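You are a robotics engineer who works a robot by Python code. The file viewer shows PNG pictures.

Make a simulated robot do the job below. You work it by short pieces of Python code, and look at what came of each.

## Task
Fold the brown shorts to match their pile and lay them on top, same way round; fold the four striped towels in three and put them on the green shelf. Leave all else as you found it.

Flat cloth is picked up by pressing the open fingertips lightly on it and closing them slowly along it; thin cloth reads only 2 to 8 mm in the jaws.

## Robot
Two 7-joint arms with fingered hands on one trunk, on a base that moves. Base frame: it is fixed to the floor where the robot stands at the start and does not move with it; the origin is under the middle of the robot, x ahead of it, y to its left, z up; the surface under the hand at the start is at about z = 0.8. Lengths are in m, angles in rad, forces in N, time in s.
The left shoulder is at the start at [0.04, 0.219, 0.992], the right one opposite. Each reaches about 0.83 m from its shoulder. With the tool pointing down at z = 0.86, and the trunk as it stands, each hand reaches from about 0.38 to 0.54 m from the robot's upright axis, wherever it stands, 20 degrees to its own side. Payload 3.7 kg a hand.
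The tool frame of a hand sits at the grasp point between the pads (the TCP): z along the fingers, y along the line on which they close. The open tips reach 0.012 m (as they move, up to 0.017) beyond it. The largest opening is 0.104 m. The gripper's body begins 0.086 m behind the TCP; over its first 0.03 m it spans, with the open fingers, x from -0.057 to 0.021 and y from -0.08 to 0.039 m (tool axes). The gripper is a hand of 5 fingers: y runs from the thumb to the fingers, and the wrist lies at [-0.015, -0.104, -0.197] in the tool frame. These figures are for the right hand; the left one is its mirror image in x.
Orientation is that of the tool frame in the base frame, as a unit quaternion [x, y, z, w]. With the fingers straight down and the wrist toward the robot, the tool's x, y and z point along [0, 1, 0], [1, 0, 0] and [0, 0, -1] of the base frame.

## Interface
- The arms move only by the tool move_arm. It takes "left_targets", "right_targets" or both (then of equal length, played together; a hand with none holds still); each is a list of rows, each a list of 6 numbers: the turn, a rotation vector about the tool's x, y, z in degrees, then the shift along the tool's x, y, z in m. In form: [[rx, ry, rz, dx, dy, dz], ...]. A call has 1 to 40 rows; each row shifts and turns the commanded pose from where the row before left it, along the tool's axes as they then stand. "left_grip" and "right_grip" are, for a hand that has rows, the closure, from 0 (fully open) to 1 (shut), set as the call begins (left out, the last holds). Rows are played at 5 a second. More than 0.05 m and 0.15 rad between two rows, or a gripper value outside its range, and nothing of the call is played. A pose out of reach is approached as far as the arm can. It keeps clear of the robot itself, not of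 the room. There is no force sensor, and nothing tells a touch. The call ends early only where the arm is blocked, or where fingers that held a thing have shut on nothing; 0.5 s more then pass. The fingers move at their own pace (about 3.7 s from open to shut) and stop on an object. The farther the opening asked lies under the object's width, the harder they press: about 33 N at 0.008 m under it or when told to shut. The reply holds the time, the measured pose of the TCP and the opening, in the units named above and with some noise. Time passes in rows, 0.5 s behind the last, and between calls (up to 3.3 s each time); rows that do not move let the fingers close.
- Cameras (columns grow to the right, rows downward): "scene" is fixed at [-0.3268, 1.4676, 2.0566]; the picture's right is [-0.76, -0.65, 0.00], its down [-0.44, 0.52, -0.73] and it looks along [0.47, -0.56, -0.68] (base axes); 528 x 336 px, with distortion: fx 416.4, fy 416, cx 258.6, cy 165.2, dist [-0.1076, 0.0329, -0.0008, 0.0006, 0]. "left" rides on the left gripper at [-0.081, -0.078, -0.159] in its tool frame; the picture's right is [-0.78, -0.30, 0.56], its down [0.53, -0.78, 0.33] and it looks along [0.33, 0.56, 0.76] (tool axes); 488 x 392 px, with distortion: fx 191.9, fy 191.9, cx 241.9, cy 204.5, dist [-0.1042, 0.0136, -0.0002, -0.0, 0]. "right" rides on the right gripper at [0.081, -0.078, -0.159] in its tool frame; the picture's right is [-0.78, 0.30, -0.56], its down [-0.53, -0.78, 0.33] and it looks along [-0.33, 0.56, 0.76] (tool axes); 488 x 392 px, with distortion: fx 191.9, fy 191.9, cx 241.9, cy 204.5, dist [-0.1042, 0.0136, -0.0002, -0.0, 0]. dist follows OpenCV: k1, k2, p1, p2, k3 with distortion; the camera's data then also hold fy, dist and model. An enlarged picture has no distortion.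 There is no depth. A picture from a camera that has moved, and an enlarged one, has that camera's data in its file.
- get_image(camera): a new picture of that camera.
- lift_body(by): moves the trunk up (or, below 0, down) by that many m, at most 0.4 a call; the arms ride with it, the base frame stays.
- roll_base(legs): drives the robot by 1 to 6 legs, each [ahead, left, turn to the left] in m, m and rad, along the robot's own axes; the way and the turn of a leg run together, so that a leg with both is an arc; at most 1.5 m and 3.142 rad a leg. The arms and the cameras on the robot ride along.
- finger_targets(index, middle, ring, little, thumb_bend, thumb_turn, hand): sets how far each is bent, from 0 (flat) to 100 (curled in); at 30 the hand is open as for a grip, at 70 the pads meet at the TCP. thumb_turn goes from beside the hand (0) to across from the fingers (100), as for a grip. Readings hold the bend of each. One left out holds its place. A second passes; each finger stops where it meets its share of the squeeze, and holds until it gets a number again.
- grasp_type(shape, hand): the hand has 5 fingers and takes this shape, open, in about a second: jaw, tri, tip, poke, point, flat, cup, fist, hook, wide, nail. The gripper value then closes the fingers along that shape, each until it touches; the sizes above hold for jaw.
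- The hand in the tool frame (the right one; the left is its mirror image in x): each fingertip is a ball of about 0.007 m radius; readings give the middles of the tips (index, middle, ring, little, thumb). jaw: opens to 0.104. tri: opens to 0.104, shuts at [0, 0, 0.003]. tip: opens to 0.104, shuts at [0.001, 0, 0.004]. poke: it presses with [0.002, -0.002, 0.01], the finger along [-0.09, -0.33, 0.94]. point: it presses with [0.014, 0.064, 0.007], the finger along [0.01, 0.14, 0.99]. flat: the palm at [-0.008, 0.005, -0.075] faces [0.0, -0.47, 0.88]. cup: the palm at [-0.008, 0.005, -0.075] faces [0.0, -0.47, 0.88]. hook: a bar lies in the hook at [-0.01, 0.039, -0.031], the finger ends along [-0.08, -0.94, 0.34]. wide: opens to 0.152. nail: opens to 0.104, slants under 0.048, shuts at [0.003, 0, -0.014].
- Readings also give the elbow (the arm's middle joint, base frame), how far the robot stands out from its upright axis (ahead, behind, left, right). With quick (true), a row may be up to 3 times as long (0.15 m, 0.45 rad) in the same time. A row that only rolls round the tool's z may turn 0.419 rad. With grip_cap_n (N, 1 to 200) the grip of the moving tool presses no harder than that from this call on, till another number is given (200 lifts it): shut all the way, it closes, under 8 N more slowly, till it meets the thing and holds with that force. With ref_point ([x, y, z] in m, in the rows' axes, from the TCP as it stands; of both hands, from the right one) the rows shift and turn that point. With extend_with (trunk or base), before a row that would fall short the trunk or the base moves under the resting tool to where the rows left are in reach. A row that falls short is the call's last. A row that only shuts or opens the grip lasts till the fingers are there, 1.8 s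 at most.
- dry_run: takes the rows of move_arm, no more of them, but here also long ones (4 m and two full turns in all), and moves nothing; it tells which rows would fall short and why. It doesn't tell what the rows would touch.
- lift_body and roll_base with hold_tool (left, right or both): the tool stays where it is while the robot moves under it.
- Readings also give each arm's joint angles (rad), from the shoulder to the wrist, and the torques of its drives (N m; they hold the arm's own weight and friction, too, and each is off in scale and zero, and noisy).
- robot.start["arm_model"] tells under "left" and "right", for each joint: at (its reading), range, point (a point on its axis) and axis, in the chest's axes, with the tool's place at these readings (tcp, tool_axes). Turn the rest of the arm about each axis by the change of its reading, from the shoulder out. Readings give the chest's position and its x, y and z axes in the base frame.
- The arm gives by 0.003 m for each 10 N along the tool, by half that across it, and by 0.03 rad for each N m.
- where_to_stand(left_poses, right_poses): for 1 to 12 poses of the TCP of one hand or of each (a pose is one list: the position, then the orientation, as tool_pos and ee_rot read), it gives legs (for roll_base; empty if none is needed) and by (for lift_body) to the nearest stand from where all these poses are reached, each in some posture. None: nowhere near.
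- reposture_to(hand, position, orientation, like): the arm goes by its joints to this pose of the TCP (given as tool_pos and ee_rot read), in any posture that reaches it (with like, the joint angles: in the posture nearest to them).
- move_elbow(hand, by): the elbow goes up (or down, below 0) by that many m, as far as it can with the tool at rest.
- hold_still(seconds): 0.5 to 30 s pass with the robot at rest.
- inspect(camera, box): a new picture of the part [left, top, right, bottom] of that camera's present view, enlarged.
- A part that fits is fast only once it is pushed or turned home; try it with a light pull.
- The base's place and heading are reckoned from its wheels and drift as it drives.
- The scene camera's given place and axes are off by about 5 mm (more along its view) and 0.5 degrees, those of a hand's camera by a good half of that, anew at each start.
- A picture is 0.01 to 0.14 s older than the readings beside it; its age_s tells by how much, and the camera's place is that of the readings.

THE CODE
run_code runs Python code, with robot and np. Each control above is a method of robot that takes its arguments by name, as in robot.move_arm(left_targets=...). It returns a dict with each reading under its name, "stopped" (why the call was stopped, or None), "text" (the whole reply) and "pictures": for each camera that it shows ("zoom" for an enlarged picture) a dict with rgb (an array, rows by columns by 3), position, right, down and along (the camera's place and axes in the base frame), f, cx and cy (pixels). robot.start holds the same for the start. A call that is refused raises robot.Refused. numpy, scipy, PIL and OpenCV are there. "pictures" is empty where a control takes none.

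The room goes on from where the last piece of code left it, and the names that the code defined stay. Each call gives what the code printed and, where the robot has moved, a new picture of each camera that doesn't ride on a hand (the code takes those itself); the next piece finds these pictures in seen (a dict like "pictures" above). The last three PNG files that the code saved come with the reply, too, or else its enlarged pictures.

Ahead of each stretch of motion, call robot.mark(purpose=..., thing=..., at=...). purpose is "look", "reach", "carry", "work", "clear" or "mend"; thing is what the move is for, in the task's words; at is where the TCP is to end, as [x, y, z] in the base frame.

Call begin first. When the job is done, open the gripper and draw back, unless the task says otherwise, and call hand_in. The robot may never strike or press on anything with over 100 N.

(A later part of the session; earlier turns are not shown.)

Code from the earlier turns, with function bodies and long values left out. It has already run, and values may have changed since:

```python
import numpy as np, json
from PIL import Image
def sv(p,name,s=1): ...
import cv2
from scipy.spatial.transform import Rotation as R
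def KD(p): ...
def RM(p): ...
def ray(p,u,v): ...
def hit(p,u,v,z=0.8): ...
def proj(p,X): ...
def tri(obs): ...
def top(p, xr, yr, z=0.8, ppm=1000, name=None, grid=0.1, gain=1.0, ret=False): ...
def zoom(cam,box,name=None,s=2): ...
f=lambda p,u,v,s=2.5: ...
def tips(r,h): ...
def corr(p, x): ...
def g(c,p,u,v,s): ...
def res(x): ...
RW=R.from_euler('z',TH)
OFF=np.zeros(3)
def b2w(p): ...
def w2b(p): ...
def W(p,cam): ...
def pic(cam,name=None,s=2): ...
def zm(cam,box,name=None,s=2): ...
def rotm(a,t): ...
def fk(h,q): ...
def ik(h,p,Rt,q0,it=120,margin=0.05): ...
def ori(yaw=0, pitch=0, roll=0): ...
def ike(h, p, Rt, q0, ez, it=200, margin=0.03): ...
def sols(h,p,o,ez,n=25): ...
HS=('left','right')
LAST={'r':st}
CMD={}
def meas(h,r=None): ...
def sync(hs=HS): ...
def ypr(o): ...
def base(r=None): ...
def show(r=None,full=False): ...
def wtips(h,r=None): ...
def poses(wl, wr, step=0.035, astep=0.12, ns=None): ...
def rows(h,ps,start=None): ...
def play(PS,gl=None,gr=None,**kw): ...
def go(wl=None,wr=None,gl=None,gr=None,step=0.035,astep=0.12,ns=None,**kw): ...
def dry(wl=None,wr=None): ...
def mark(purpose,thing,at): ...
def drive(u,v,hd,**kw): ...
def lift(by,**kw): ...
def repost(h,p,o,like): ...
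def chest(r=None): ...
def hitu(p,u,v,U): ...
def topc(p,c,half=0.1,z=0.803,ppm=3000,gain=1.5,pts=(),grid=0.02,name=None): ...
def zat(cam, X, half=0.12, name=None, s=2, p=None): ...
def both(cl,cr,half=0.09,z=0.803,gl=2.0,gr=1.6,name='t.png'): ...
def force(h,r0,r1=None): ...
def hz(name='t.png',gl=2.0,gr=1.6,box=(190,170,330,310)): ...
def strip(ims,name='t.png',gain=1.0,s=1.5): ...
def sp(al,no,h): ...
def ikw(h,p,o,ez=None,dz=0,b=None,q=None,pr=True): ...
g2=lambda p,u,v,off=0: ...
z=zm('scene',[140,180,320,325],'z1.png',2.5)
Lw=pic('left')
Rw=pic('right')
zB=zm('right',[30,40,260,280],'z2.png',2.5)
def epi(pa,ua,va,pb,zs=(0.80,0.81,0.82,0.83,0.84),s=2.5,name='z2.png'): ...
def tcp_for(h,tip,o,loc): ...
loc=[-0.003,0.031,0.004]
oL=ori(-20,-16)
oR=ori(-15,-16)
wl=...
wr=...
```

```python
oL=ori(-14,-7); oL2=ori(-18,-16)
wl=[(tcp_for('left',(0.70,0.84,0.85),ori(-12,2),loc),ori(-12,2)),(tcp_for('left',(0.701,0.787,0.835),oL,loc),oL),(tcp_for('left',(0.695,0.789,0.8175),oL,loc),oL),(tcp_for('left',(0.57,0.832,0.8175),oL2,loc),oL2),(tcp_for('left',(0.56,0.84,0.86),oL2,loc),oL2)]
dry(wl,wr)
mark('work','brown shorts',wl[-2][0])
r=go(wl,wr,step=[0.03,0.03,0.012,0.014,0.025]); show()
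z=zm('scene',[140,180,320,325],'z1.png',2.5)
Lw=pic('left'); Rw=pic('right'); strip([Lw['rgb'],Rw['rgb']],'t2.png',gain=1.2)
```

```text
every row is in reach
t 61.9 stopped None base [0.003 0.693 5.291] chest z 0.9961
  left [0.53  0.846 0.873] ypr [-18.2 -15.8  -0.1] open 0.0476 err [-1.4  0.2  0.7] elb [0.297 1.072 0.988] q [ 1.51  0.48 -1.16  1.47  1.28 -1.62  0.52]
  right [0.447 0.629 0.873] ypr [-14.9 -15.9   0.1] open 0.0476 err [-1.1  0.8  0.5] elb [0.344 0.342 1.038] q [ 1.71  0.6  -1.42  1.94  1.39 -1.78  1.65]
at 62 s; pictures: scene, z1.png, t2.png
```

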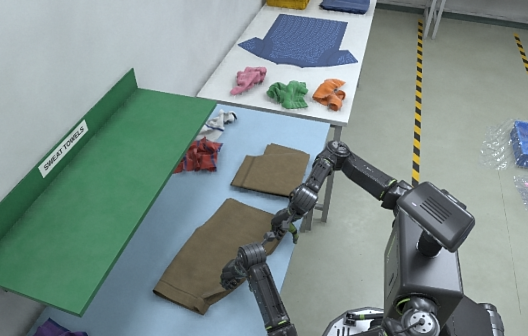

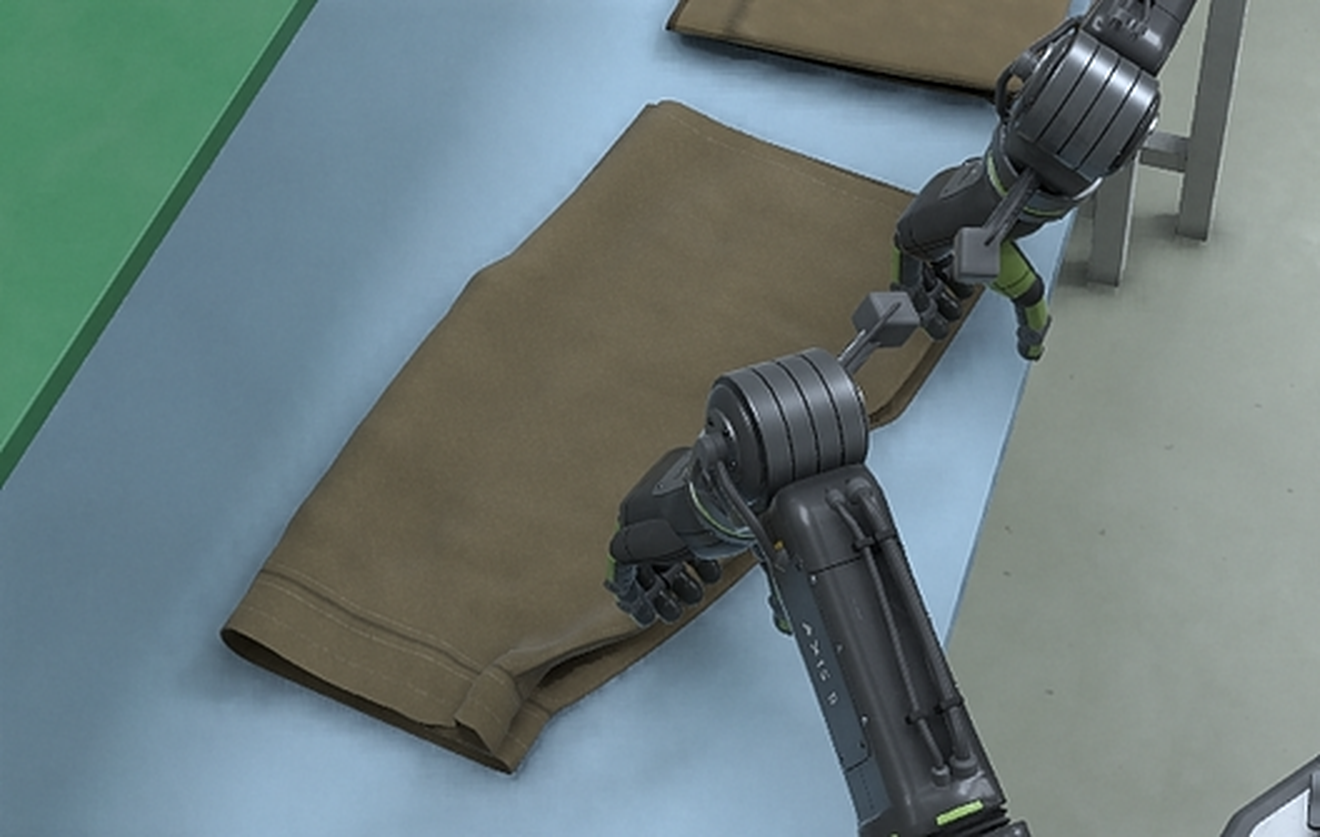

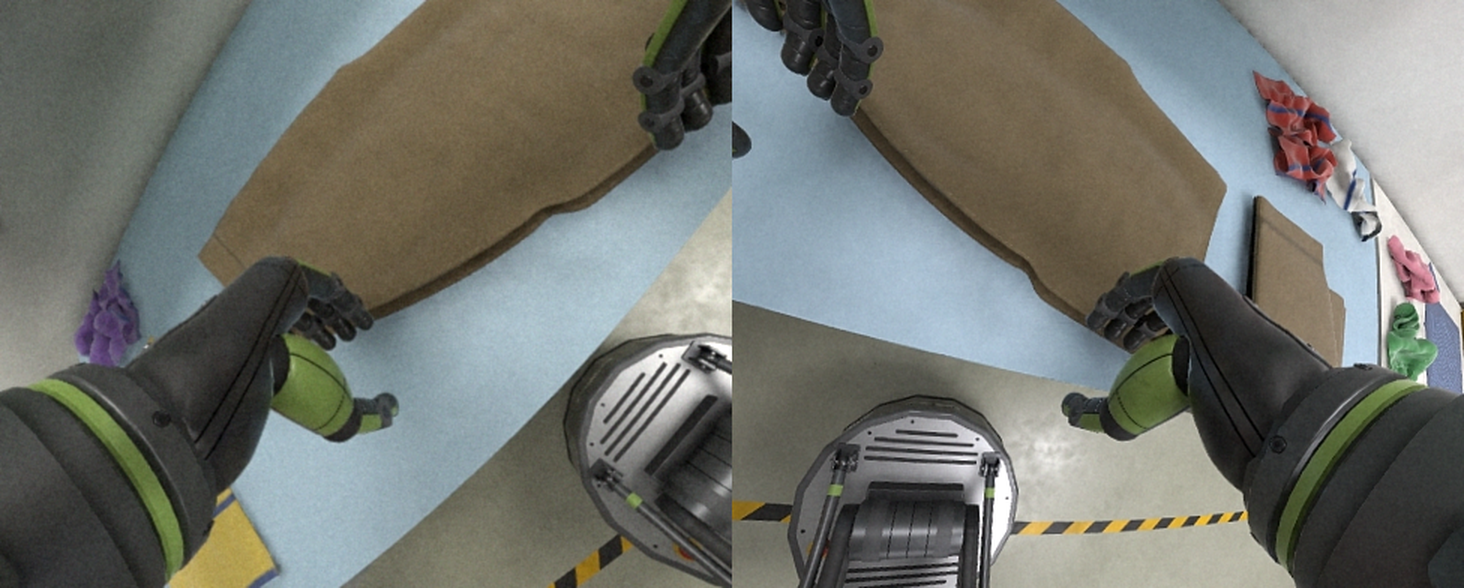

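```python
zA=zm('scene',[148,270,228,322],'z1.png',2.5)
top(zA,(0.55,0.88),(0.78,1.0),z=0.812,ppm=3000,name='t.png',grid=0.02)
top(z,(0.38,0.9),(0.38,1.02),z=0.81,ppm=1600,name='t2.png',grid=0.05);
```

```text
at 62 s; pictures: z1.png, t.png, t2.png
```

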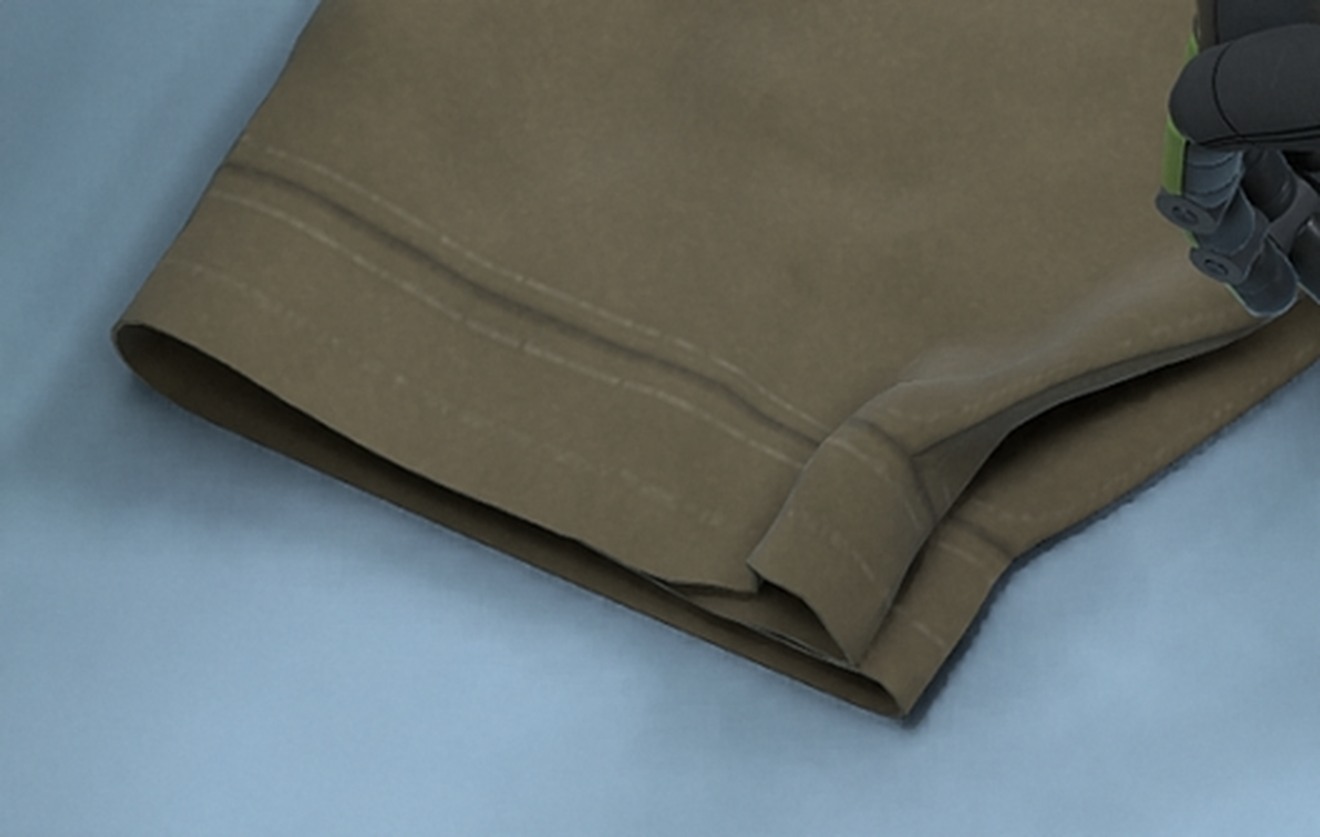

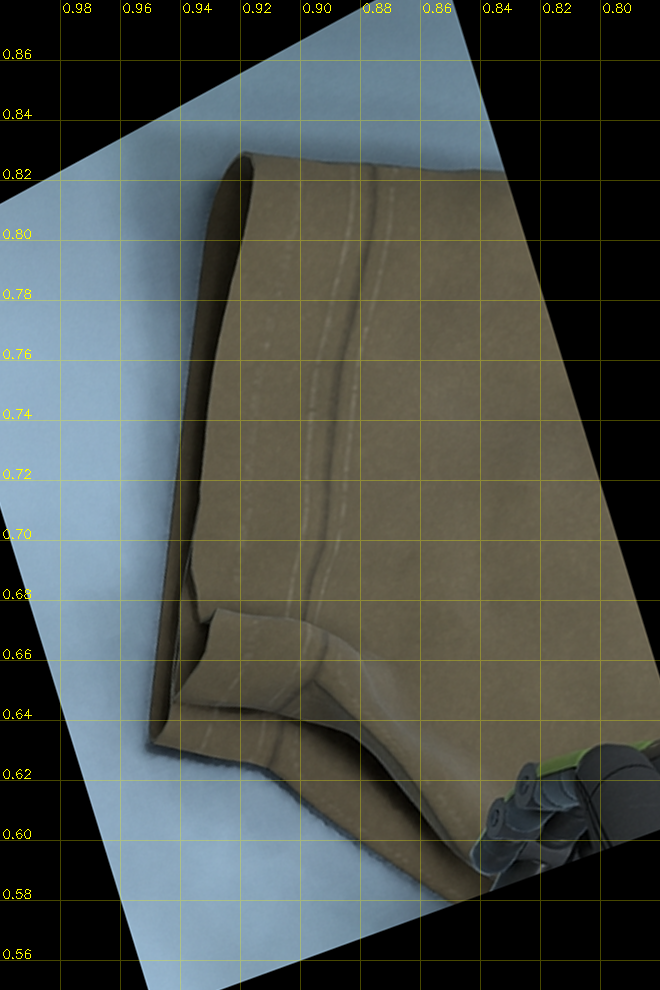

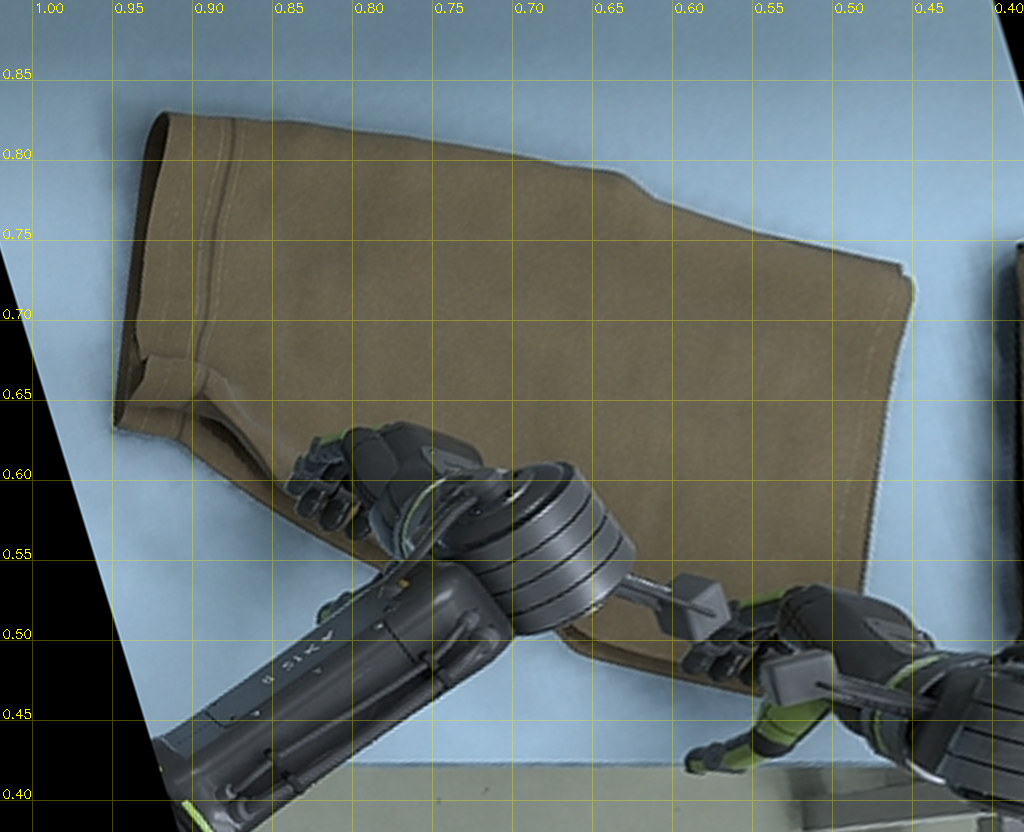

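```python
oL=ori(-6,-6); oL2=ori(-6,-14)
wl=[(tcp_for('left',(0.66,0.895,0.86),oL,loc),oL),(tcp_for('left',(0.700,0.908,0.835),oL,loc),oL),(tcp_for('left',(0.695,0.909,0.8175),oL,loc),oL),(tcp_for('left',(0.615,0.920,0.8175),oL2,loc),oL2),((0.57,0.93,0.92),ori(-10,0))]
wr=[((0.47,0.6,0.90),ori(-5,-8)),((0.48,0.59,0.91),ori(0,-5)),((0.49,0.585,0.915),ori(2,-3)),((0.50,0.58,0.92),ori(5,0)),((0.50,0.58,0.92),ori(5,0))]
dry(wl,wr)
mark('work','brown shorts',wl[-2][0])
r=go(wl,wr,step=[0.035,0.03,0.012,0.014,0.03]); show()
z=zm('scene',[140,180,320,325],'z1.png',2.5)
zA=zat('left',(0.72,0.9,0.81),0.15,'z2.png')
top(zA,(0.55,0.88),(0.74,1.0),z=0.812,ppm=3000,name='t.png',grid=0.02,gain=1.4);
```

```text
every row is in reach
t 66.2 stopped None base [0.003 0.693 5.291] chest z 0.998
  left [0.568 0.929 0.92 ] ypr [-9.9  0.3 -0. ] open 0.0473 err [-1.8 -0.7 -0. ] elb [0.258 1.127 0.992] q [ 1.51  0.69 -1.08  1.56  1.17 -1.46  0.52]
  right [0.5   0.581 0.92 ] ypr [ 4.9 -0.2  0.1] open 0.0476 err [-0.3  1.   0.4] elb [0.308 0.286 1.043] q [ 1.74  0.81 -1.36  2.    1.22 -1.58  1.16]
at 66 s; pictures: scene, z1.png, z2.png, t.png
```

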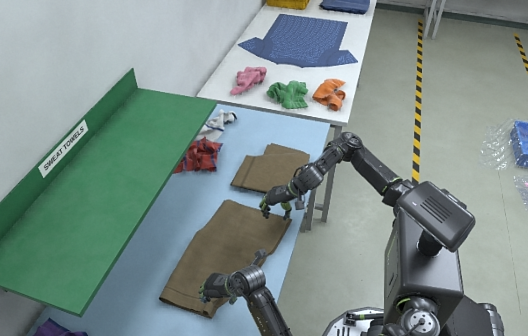

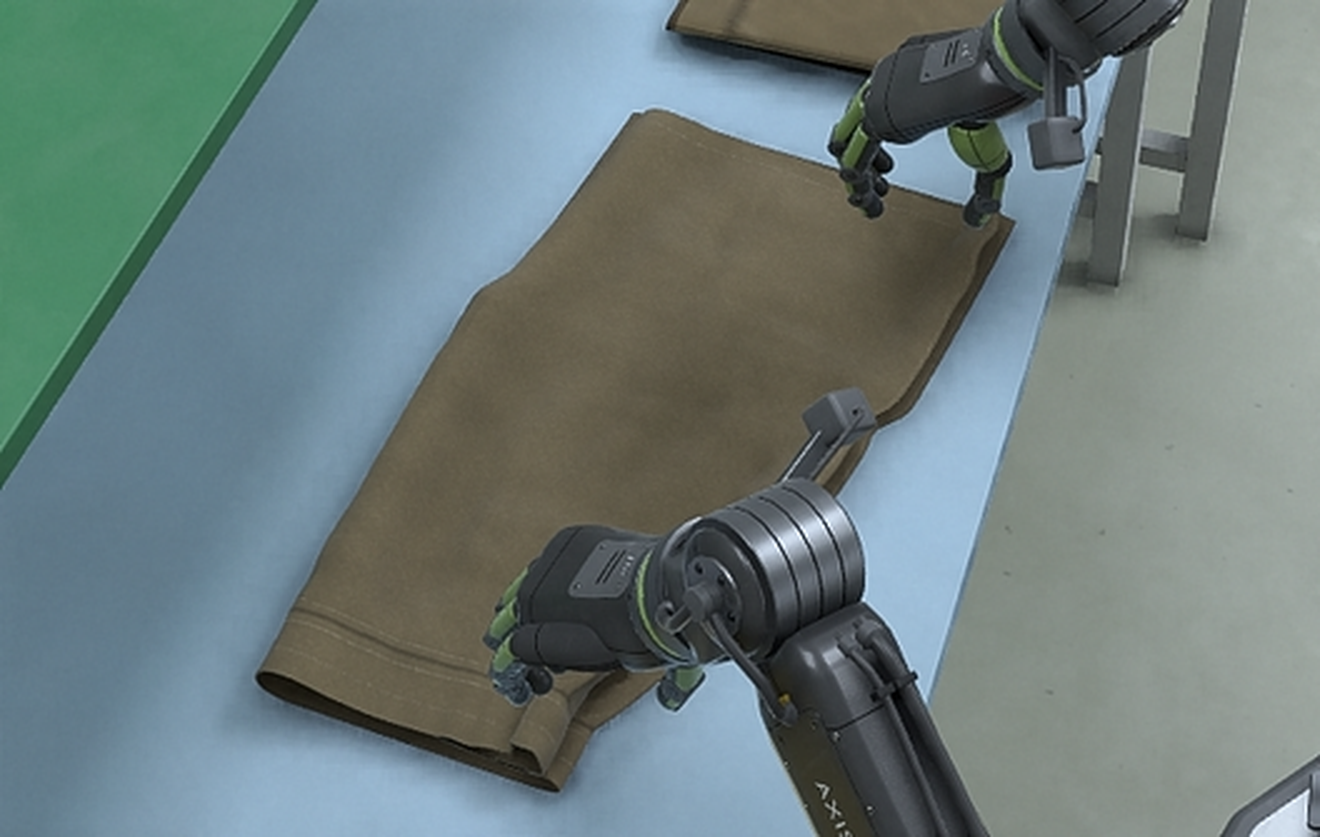

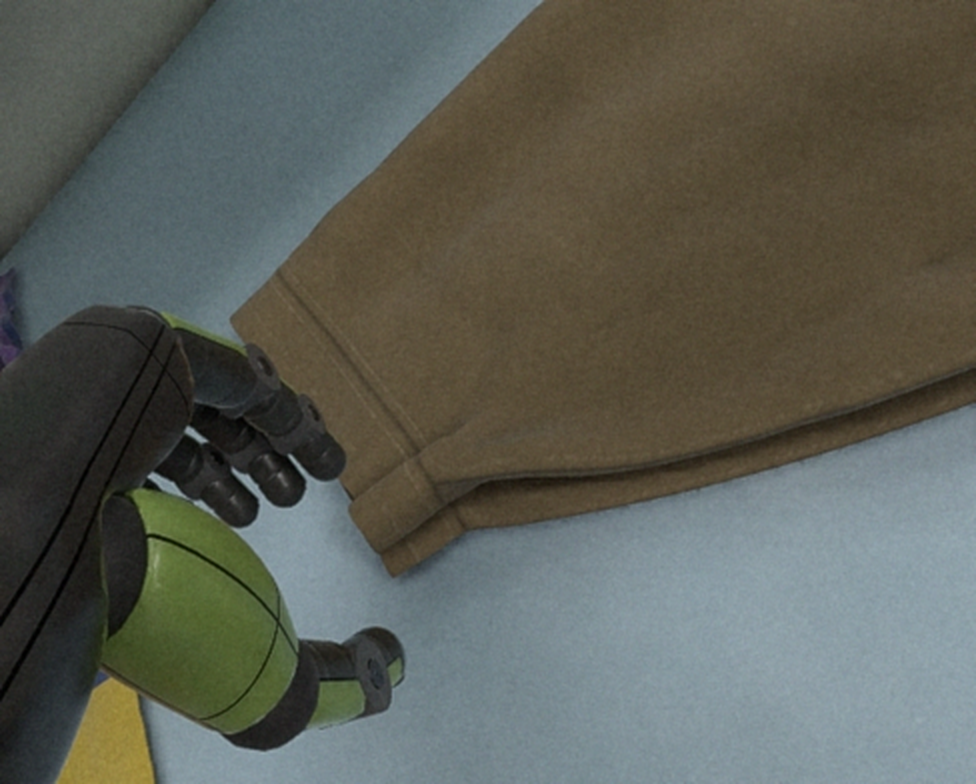

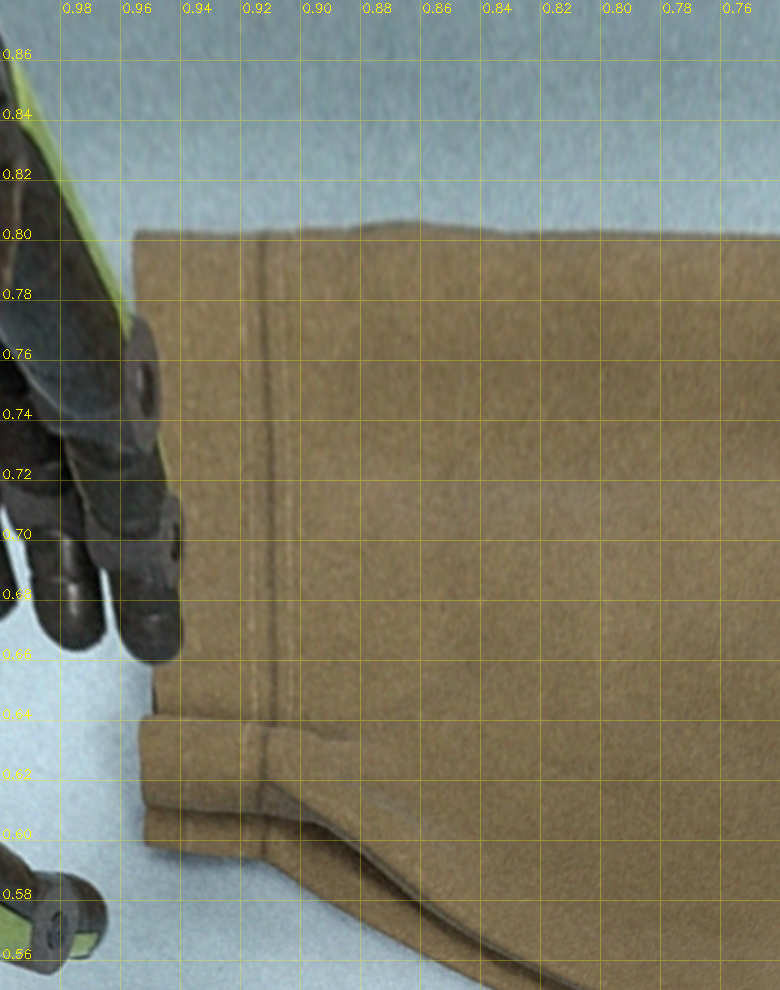

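```python
B2=(0.21,1.08,-35)
for h,p,o in (('left',(0.775,0.92,0.815),ori(-100,3)),('right',(0.628,0.937,0.815),ori(-45,3)),('left',(0.74,0.85,0.99),ori(-100,0)),('right',(0.59,0.86,0.99),ori(-45,0))):
    ikw(h,p,o,b=B2)
B3=(0.20,0.80,-35)
for h,p,o in (('left',(0.77,0.665,0.815),ori(-95,10)),('right',(0.545,0.665,0.815),ori(-75,10))):
    ikw(h,p,o,b=B3)
top(z,(0.38,0.9),(0.38,1.02),z=0.81,ppm=1600,name='t2.png',grid=0.05);
Lw=pic('left'); Rw=pic('right'); strip([Lw['rgb'],Rw['rgb']],'t.png',gain=1.2)
```

```text
left [0.775 0.92  0.815] q [ 1.23  0.79 -1.    1.43  1.67 -1.27 -0.61] e 0.0 elb [0.674 1.28  0.932] wr [0.81  1.03  1.006]
right [0.628 0.937 0.815] q [ 1.62 -0.12 -1.59  1.66  0.96 -1.8   1.89] e 0.0 elb [0.405 0.745 1.013] wr [0.536 1.007 1.007]
left [0.74 0.85 0.99] q [ 1.63  0.48 -0.97  1.17  1.64 -1.57 -0.4 ] e 0.0001 elb [0.678 1.178 1.028] wr [0.773 0.95  1.187]
right [0.59 0.86 0.99] q [ 1.94  0.13 -1.35  1.69  1.31 -1.89  1.63] e 0.0001 elb [0.343 0.689 1.117] wr [0.506 0.923 1.187]
left [0.77  0.665 0.815] q [ 1.13  0.93 -0.94  1.54  1.74 -1.12 -0.6 ] e 0.0 elb [0.652 1.046 0.924] wr [0.797 0.8   0.991]
right [0.545 0.665 0.815] q [ 1.87 -0.32 -1.79  1.68  1.43 -1.96  2.61] e 0.0 elb [0.405 0.529 1.082] wr [0.495 0.794 0.991]
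at 66 s; pictures: t2.png, t.png
```

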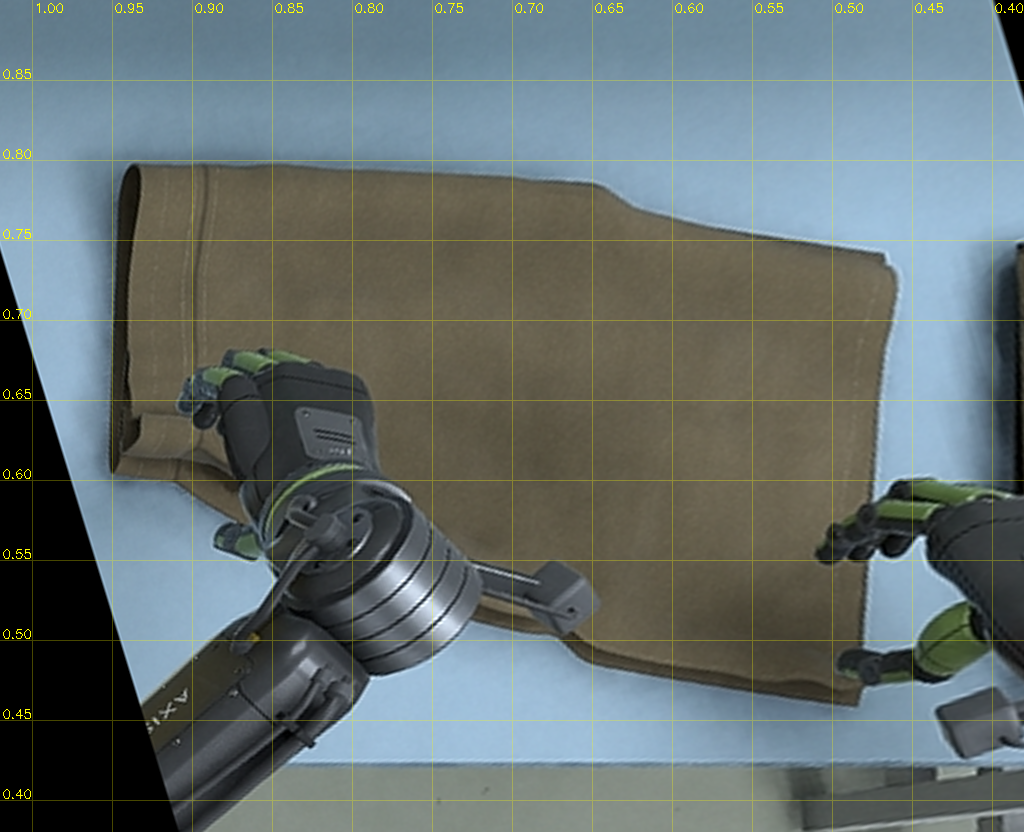

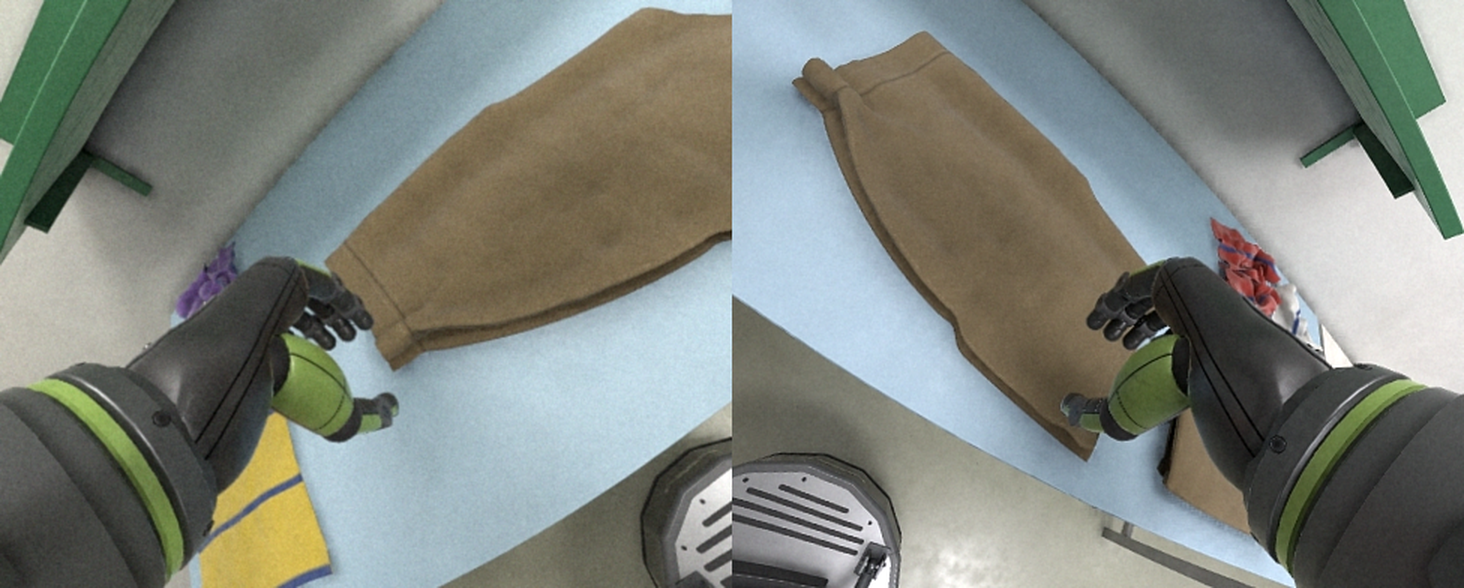

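```python
SPH=np.array([[-0.018,0.008,-0.008,0.026],[-0.03,0.035,-0.045,0.03],[-0.004,0.035,-0.045,0.028],[-0.018,0.0,-0.095,0.043],[0,-0.04,-0.05,0.024],[-0.015,-0.045,-0.135,0.042],[-0.015,-0.075,-0.165,0.04],[-0.015,-0.104,-0.197,0.058],[0.087,-0.088,-0.172,0.027],[0.05,-0.085,-0.17,0.015]])
NM=['tips','fing','fing','palm','thumb','heel','flange','wrist','cam','stalk','fa1','fa2','fa3','fa4','elbow','ua1','ua2']
def balls(h,p,o,q,cp,cR):
    c=SPH[:,:3]*([-1,1,1] if h=='left' else [1,1,1]); c=p+o.apply(c); pts=fk(h,q)[2]@cR.T+cp
    ex=[pts[5]+(pts[3]-pts[5])*s for s in (0.2,0.4,0.6,0.8,1.0)]+[pts[3]+(pts[1]-pts[3])*s for s in (0.3,0.6)]
    return np.vstack([c,ex]),np.r_[SPH[:,3],[0.045]*4,0.06,0.055,0.055]
BOX={'shelf':((0.82,0.277,1.12),(1.17,1.183,1.14)),'brR':((0.89,0.32,1.093),(1.17,0.345,1.12)),'brL':((0.89,1.13,1.093),(1.17,1.155,1.12)),'wall':((1.15,-2,0),(1.3,3,2)),'table':((0.425,-1.5,0.76),(1.15,2.2,0.80))}
def bd(c,r,b):
    lo,hi=np.array(b[0]),np.array(b[1]); return np.linalg.norm(np.maximum(0,np.maximum(lo-c,c-hi)),axis=1)-r
def check(PS,b=None,dz=0,qs=None,pr=True,every=1):
    cp,cR=chest()
    if b is not None: cp=np.array([b[0],b[1],cp[2]]); cR=R.from_euler('z',b[2],degrees=True).as_matrix()
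    cp=cp+[0,0,dz]; n=len(next(iter(PS.values())))
    qs=dict(qs) if qs else {h:np.array(LAST['r'][h+'_joint angles']) for h in HS}; out={}; emax={h:0 for h in HS}; qm={h:[] for h in HS}
    def upd(k,d,info):
        if k not in out or d<out[k][0]: out[k]=(round(float(d),3),)+info
    for i in list(range(0,n-1,every))+[n-1]:
        B={}
        for h in HS:
            p,o=PS[h][i] if h in PS else CMD[h]
            qs[h],e=ik(h,cR.T@(p-cp),cR.T@o.as_matrix(),qs[h],it=40); emax[h]=max(emax[h],e); qm[h].append(qs[h])
            B[h]=balls(h,p,o,qs[h],cp,cR)
            for k,bx in BOX.items():
                d=bd(*B[h],bx)
                if k=='table': d[:3]=1; d[4]=1
                j=d.argmin(); upd('shelf' if k[:2]=='br' else k,d[j],(h,NM[j],i))
        D=np.linalg.norm(B['left'][0][:,None]-B['right'][0][None],axis=2)-B['left'][1][:,None]-B['right'][1][None]
        a,c=np.unravel_index(D.argmin(),D.shape); upd('self',D[a,c],(NM[a],NM[c],i))
    if pr:
        print('  ',out,'ik',{h:round(float(emax[h]),4) for h in HS})
        if pr>1:
            for h in HS: print('     ',h,np.round(np.min(qm[h],0),2),np.round(np.max(qm[h],0),2))
    return qs,out,emax
def lean(o,du=0,dv=0):
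    # lean the wrist toward -u by du degrees and toward -v by dv degrees
    return R.from_euler('y',-du,degrees=True)*R.from_euler('x',dv,degrees=True)*o
def P1(l,r): return {'left':[(np.array(l[0],float),l[1])],'right':[(np.array(r[0],float),r[1])]}
for B in ((0.21,1.08,-35),(0.22,1.14,-50),(0.2,1.17,-45)):
    print(B)
    qs,_,_=check(P1(((0.775,0.92,0.815),ori(-100,3)),((0.628,0.937,0.815),ori(-45,3))),b=B,pr=2)
    B_=(B[0],B[1]-0.15,B[2])
    qs,_,_=check(P1(((0.775,0.68,1.06),lean(ori(-100,0),30)),((0.628,0.69,1.06),lean(ori(-45,0),30))),b=B_,qs=qs,pr=2)
    B_=(B[0],B[1]-0.40,B[2])
    qs,_,_=check(P1(((0.77,0.44,0.83),ori(-100,0)),((0.623,0.44,0.83),ori(-45,0))),b=B_,qs=qs,pr=2)
```

```text
(0.21, 1.08, -35)
   {'shelf': (0.056, 'left', 'wrist', 0), 'wall': (0.282, 'left', 'wrist', 0), 'table': (0.067, 'right', 'palm', 0), 'self': (0.039, 'cam', 'cam', 0)} ik {'left': 0.0, 'right': 0.0}
      left [ 1.23  0.79 -1.    1.43  1.67 -1.27 -0.61] [ 1.23  0.79 -1.    1.43  1.67 -1.27 -0.61]
      right [ 1.62 -0.12 -1.59  1.66  0.96 -1.8   1.89] [ 1.62 -0.12 -1.59  1.66  0.96 -1.8   1.89]
   {'shelf': (0.018, 'left', 'fing', 0), 'wall': (0.339, 'left', 'tips', 0), 'table': (0.176, 'left', 'ua2', 0), 'self': (0.045, 'cam', 'cam', 0)} ik {'left': 0.0001, 'right': 0.0}
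      left [ 1.81  0.43 -1.09  1.25  1.35 -1.5  -0.5 ] [ 1.81  0.43 -1.09  1.25  1.35 -1.5  -0.5 ]
      right [ 1.91  0.26 -1.27  1.88  0.93 -1.74  1.79] [ 1.91  0.26 -1.27  1.88  0.93 -1.74  1.79]
   {'shelf': (0.037, 'left', 'wrist', 0), 'wall': (0.289, 'left', 'wrist', 0), 'table': (0.082, 'right', 'palm', 0), 'self': (0.026, 'cam', 'cam', 0)} ik {'left': 0.0, 'right': 0.0001}
      left [ 1.35  0.53 -1.05  1.19  1.57 -1.32 -0.56] [ 1.35  0.53 -1.05  1.19  1.57 -1.32 -0.56]
      right [ 1.62  0.15 -1.54  1.74  0.99 -1.71  1.7 ] [ 1.62  0.15 -1.54  1.74  0.99 -1.71  1.7 ]
(0.22, 1.14, -50)
   {'shelf': (0.056, 'left', 'wrist', 0), 'wall': (0.282, 'left', 'wrist', 0), 'table': (0.067, 'right', 'palm', 0), 'self': (0.039, 'cam', 'cam', 0)} ik {'left': 0.0001, 'right': 0.0}
      left [ 1.15  1.07 -0.97  1.6   1.67 -1.17 -0.45] [ 1.15  1.07 -0.97  1.6   1.67 -1.17 -0.45]
      right [ 1.62 -0.22 -1.59  1.56  0.93 -1.63  1.68] [ 1.62 -0.22 -1.59  1.56  0.93 -1.63  1.68]
   {'shelf': (0.018, 'left', 'fing', 0), 'wall': (0.339, 'left', 'tips', 0), 'table': (0.171, 'left', 'ua2', 0), 'self': (0.045, 'cam', 'cam', 0)} ik {'left': 0.0002, 'right': 0.0}
      left [ 1.79  0.63 -1.06  1.36  1.25 -1.59 -0.37] [ 1.79  0.63 -1.06  1.36  1.25 -1.59 -0.37]
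      right [ 1.86  0.15 -1.25  1.71  0.91 -1.49  1.59] [ 1.86  0.15 -1.25  1.71  0.91 -1.49  1.59]
   {'shelf': (0.037, 'left', 'wrist', 0), 'wall': (0.289, 'left', 'wrist', 0), 'table': (0.081, 'left', 'elbow', 0), 'self': (0.026, 'cam', 'cam', 0)} ik {'left': 0.0001, 'right': 0.0001}
      left [ 1.28  0.78 -0.98  1.36  1.52 -1.29 -0.4 ] [ 1.28  0.78 -0.98  1.36  1.52 -1.29 -0.4 ]
      right [ 1.62 -0.01 -1.54  1.53  0.98 -1.53  1.45] [ 1.62 -0.01 -1.54  1.53  0.98 -1.53  1.45]
(0.2, 1.17, -45)
   {'shelf': (0.056, 'left', 'wrist', 0), 'wall': (0.282, 'left', 'wrist', 0), 'table': (0.067, 'right', 'palm', 0), 'self': (0.039, 'cam', 'cam', 0)} ik {'left': 0.0, 'right': 0.0001}
      left [ 1.25  0.8  -1.    1.34  1.62 -1.23 -0.55] [ 1.25  0.8  -1.    1.34  1.62 -1.23 -0.55]
      right [ 1.61 -0.1  -1.58  1.54  0.91 -1.61  1.63] [ 1.61 -0.1  -1.58  1.54  0.91 -1.61  1.63]
   {'shelf': (0.018, 'left', 'fing', 0), 'wall': (0.339, 'left', 'tips', 0), 'table': (0.178, 'left', 'ua2', 0), 'self': (0.045, 'cam', 'cam', 0)} ik {'left': 0.0002, 'right': 0.0}
      left [ 1.83  0.41 -1.13  1.06  1.27 -1.47 -0.51] [ 1.83  0.41 -1.13  1.06  1.27 -1.47 -0.51]
      right [ 1.85  0.25 -1.27  1.68  0.9  -1.46  1.54] [ 1.85  0.25 -1.27  1.68  0.9  -1.46  1.54]
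   {'shelf': (0.037, 'left', 'wrist', 0), 'wall': (0.289, 'left', 'wrist', 0), 'table': (0.082, 'right', 'palm', 0), 'self': (0.026, 'cam', 'cam', 0)} ik {'left': 0.0001, 'right': 0.0001}
      left [ 1.38  0.52 -1.03  1.02  1.52 -1.29 -0.56] [ 1.38  0.52 -1.03  1.02  1.52 -1.29 -0.56]
      right [ 1.62  0.1  -1.54  1.49  0.98 -1.5   1.4 ] [ 1.62  0.1  -1.54  1.49  0.98 -1.5   1.4 ]
at 66 s; pictures: none, as the robot has not moved
```

```python
mark('reach','brown shorts',(0.775,0.92,0.85))
r=drive(0.195,1.125,-44); show()
wl=[((0.775,0.92,0.853),ori(-100,3))]; wr=[((0.628,0.937,0.853),ori(-45,3))]
check(poses(wl,wr),pr=2); dry(wl,wr)
Lw=pic('left'); Rw=pic('right'); strip([Lw['rgb'],Rw['rgb']],'t.png',gain=1.2)
```

```text
t 69.2 stopped None base [  0.189   1.123 -43.926] chest z 0.9977
  left [0.737 0.844 0.92 ] ypr [-59.3   0.4  -0.1] open 0.0473 err [0. 0. 0.] elb [0.686 1.209 0.992] q [ 1.51  0.69 -1.08  1.56  1.17 -1.46  0.52]
  right [0.428 0.67  0.921] ypr [-44.4  -0.1   0.2] open 0.0476 err [0. 0. 0.] elb [0.081 0.623 1.043] q [ 1.74  0.81 -1.36  2.    1.22 -1.58  1.17]
   {'shelf': (0.012, 'left', 'wrist', 7), 'wall': (0.282, 'left', 'wrist', 9), 'table': (0.089, 'left', 'elbow', 9), 'self': (0.039, 'cam', 'cam', 9)} ik {'left': 0.0, 'right': 0.0}
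      left [ 1.27  0.73 -1.06  1.4   1.21 -1.41 -0.56] [ 1.48  0.9  -0.94  1.56  1.68 -1.29  0.42]
      right [ 1.69 -0.22 -1.54  1.47  0.99 -1.7   1.26] [ 1.74  0.71 -1.38  2.    1.19 -1.6   1.66]
every row is in reach
at 69 s; pictures: scene, t.png
```

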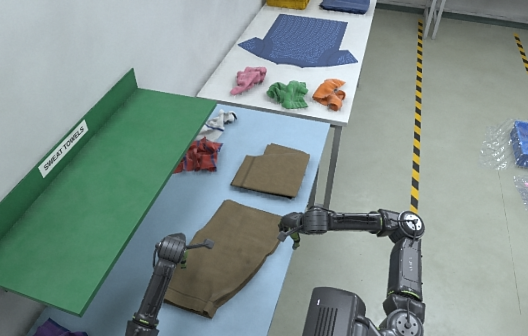

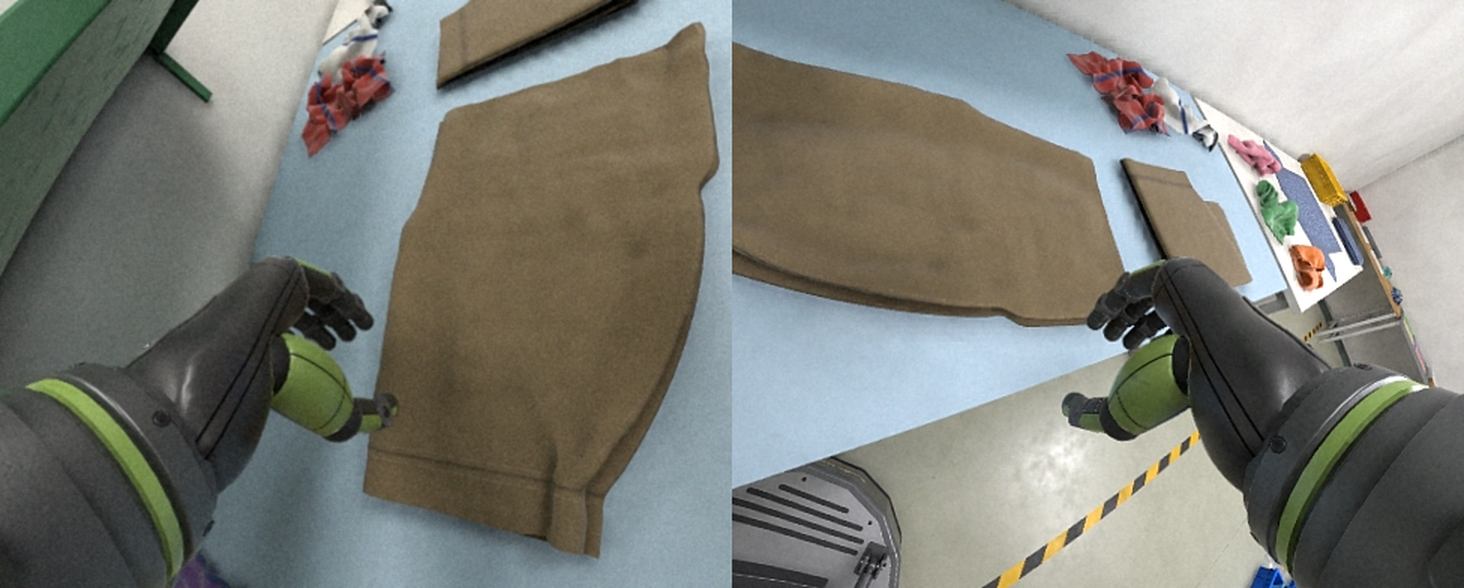

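```python
print('pile wl (0.741,0.394):',hit(*g2(Lw,439,83),0.822),hit(*g2(Rw,1124,159,732),0.822))
print('low waist corner',hit(*g2(Lw,599,557),0.806),'fold corner',hit(*g2(Lw,363,492),0.815))
print('table edge',hit(*g2(Rw,740,493,732),0.8),hit(*g2(Rw,1120,356,732),0.8))
wl=[((0.745,0.89,0.862),ori(-80,2)),((0.775,0.92,0.845),ori(-100,3))]; wr=[((0.56,0.84,0.875),ori(-45,2)),((0.628,0.937,0.848),ori(-45,3))]
check(poses(wl,wr))
r=go(wl,wr,gl=0.42,gr=0.5,step=0.035); show(full=True)
both((0.77,0.92),(0.63,0.93),z=0.808,gl=1.4,gr=1.2)
```

```text
pile wl (0.741,0.394): [0.739 0.409 0.822] [0.732 0.399 0.822]
low waist corner [0.6   0.956 0.806] fold corner [0.791 0.956 0.815]
table edge [0.417 0.884 0.8  ] [0.42  0.543 0.8  ]
   {'shelf': (0.026, 'left', 'wrist', 9), 'wall': (0.282, 'left', 'wrist', 10), 'table': (0.087, 'left', 'elbow', 10), 'self': (0.033, 'cam', 'cam', 7)} ik {'left': 0.0, 'right': 0.0}
t 72.2 stopped None base [  0.189   1.124 -43.926] chest z 0.9919
  left [0.776 0.921 0.845] ypr [-100.     3.    -0.1] open 0.0596 err [ 0.7  1.1 -0. ] elb [0.684 1.279 0.942] q [ 1.27  0.89 -0.93  1.41  1.67 -1.33 -0.55]
     tq [12.67, 2.69, 6.84, 1.81, 0.43, 0.49, 0.08] bend [47.0, 47.0, 47.0, 47.0, 48.0, 100.0] 
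     tips [[-0.006, 0.0364, 0.0039], [0.0113, 0.037, 0.0036], [0.0279, 0.0384, 0.0009], [0.0427, 0.0404, -0.0123], [0.0004, -0.0383, 0.0033]]
  right [0.629 0.938 0.847] ypr [-45.    2.7  -0.1] open 0.0507 err [ 1.4  1.5 -0.8] elb [0.342 0.788 1.044] q [ 1.74 -0.2  -1.57  1.48  1.05 -1.64  1.69]
     tq [12.73, 0.62, 6.33, -1.67, -0.88, -0.14, -0.2] bend [50.0, 50.0, 50.0, 50.0, 50.0, 100.0] 
     tips [[0.0057, 0.0335, 0.0043], [-0.0111, 0.0331, 0.0038], [-0.0275, 0.033, -0.0005], [-0.0432, 0.0362, -0.0123], [-0.0002, -0.0339, 0.0026]]
at 72 s; pictures: scene, t.png
```

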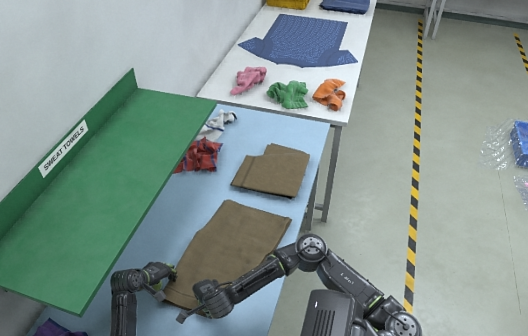

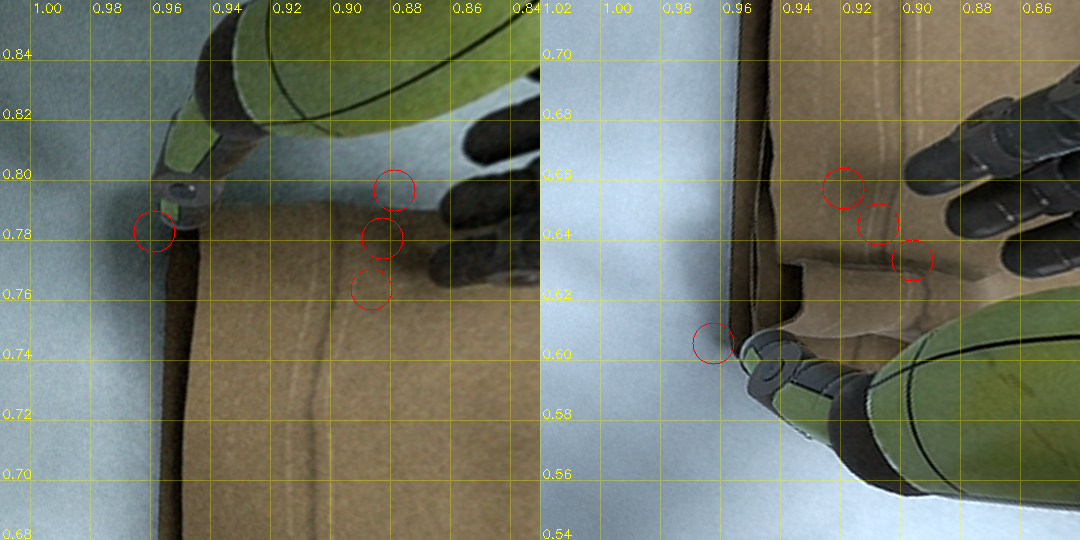

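```python
def reg(du,dv,dth=0,about=None):
    # told - true = (du,dv) at point 'about', heading told - true = dth (deg)
    global OFF,RW
    keep={h:(w2b(CMD[h][0]),RW*CMD[h][1]) for h in HS}
    a=np.array([*(about if about is not None else base()[:2]),0.]); pb=w2b(a+[du,dv,0])
    RW=R.from_euler('z',dth,degrees=True)*RW; OFF=pb-RW.apply(a)
    for h in HS: CMD[h]=(b2w(keep[h][0]),RW.inv()*keep[h][1])
pl=np.array([0.767,0.926,0.826]); pr=np.array([0.628,0.940,0.828])
r0=go([(pl,ori(-100,3))],[(pr,ori(-45,4))],step=0.012)
pl[2]=pr[2]=0.811
r=go([(pl,None)],[(pr,None)],step=0.005); show(full=True)
for h in HS: print(h,force(h,r0),wtips(h)[[0,1,2,4],2])
hz(gl=1.4,gr=1.2,box=(180,170,340,330))
```

```text
t 74.9 stopped None base [  0.189   1.124 -43.926] chest z 0.992
  left [0.767 0.927 0.816] ypr [-99.9   3.4   0.1] open 0.0599 err [0.2 0.7 5.5] elb [0.68  1.293 0.928] q [ 1.19  0.92 -0.93  1.47  1.66 -1.26 -0.55]
     tq [9.13, 2.35, 3.17, 1.0, -0.1, -0.29, -0.06] bend [47.0, 47.0, 47.0, 47.0, 48.0, 100.0] 
     tips [[-0.006, 0.0364, 0.0039], [0.011, 0.0363, 0.0044], [0.0279, 0.0384, 0.0009], [0.0427, 0.0404, -0.0123], [0.0002, -0.0392, 0.003]]
  right [0.629 0.941 0.816] ypr [-45.2   4.4  -0.1] open 0.0518 err [0.9 1.3 5.1] elb [0.346 0.79  1.026] q [ 1.68 -0.22 -1.63  1.5   0.98 -1.62  1.74]
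     tq [9.23, -0.72, 3.66, -1.73, 0.25, -0.07, -0.32] bend [50.0, 50.0, 50.0, 50.0, 50.0, 100.0] 
     tips [[0.0057, 0.0335, 0.0043], [-0.0111, 0.0331, 0.0038], [-0.0275, 0.0343, -0.0006], [-0.0432, 0.0362, -0.0123], [-0.0002, -0.0339, 0.0026]]
left [ 0.439 -0.852  6.208] [0.815 0.814 0.818 0.811]
right [-0.339 -0.104  9.621] [0.814 0.815 0.819 0.811]
at 75 s; pictures: scene, t.png
```

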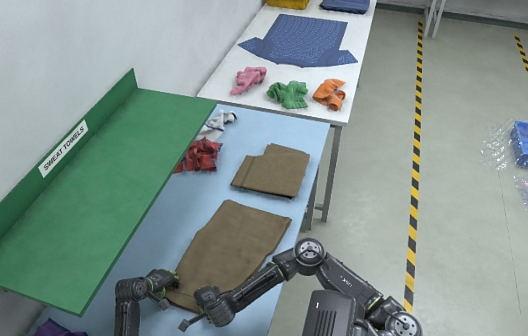

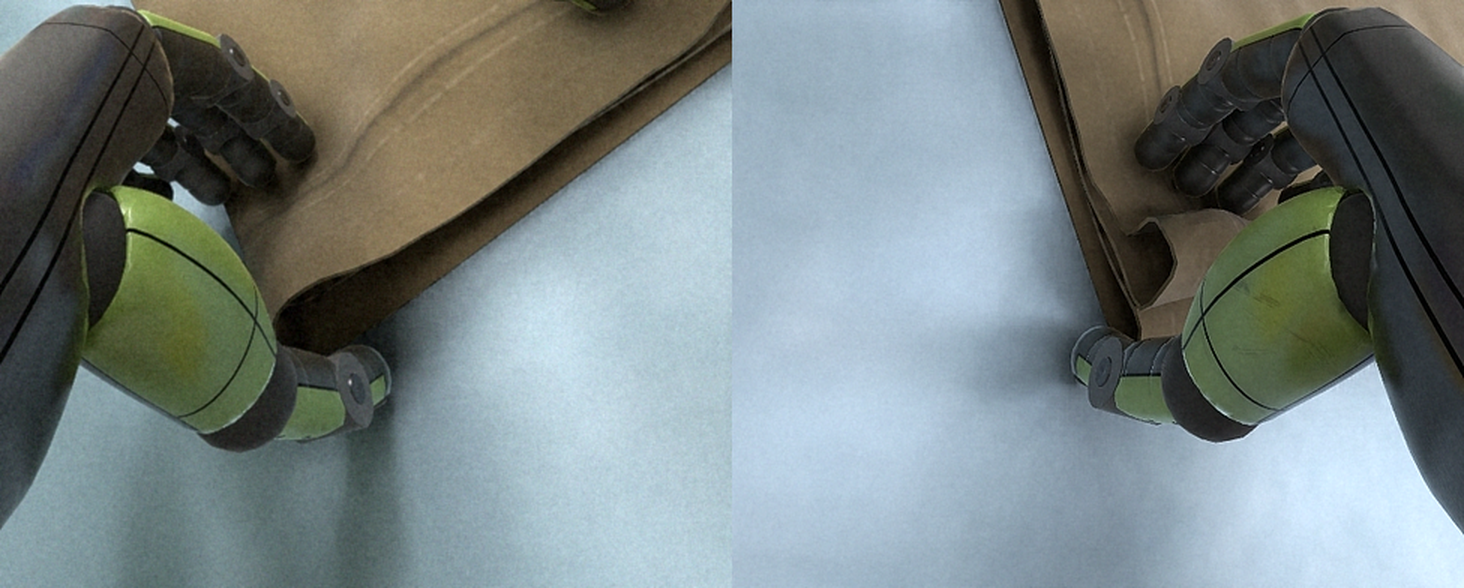

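```python
mark('work','brown shorts',(0.765,0.915,0.812))
def fwd(yaw,d): return np.array([np.cos(np.radians(yaw))*d,np.sin(np.radians(yaw))*d,0])
r=go([(pl+fwd(-100,0.008),ori(-100,8))],[(pr+fwd(-60,0.007),ori(-45,9))],gl=0.72,gr=0.74,ns=[6])
for h in HS: print(h,force(h,r0),wtips(h)[[0,1,2,4],2],r[h+'_bend'])
hz(gl=1.4,gr=1.2,box=(180,170,340,330))
```

```text
left [-1.658 -2.903  5.58 ] [0.815 0.816 0.819 0.814] [68.0, 66.0, 70.0, 70.0, 63.0, 100.0]
right [ 2.583 -1.018  8.123] [0.815 0.815 0.817 0.813] [67.0, 66.0, 68.0, 68.0, 65.0, 100.0]
at 77 s; pictures: scene, t.png
```

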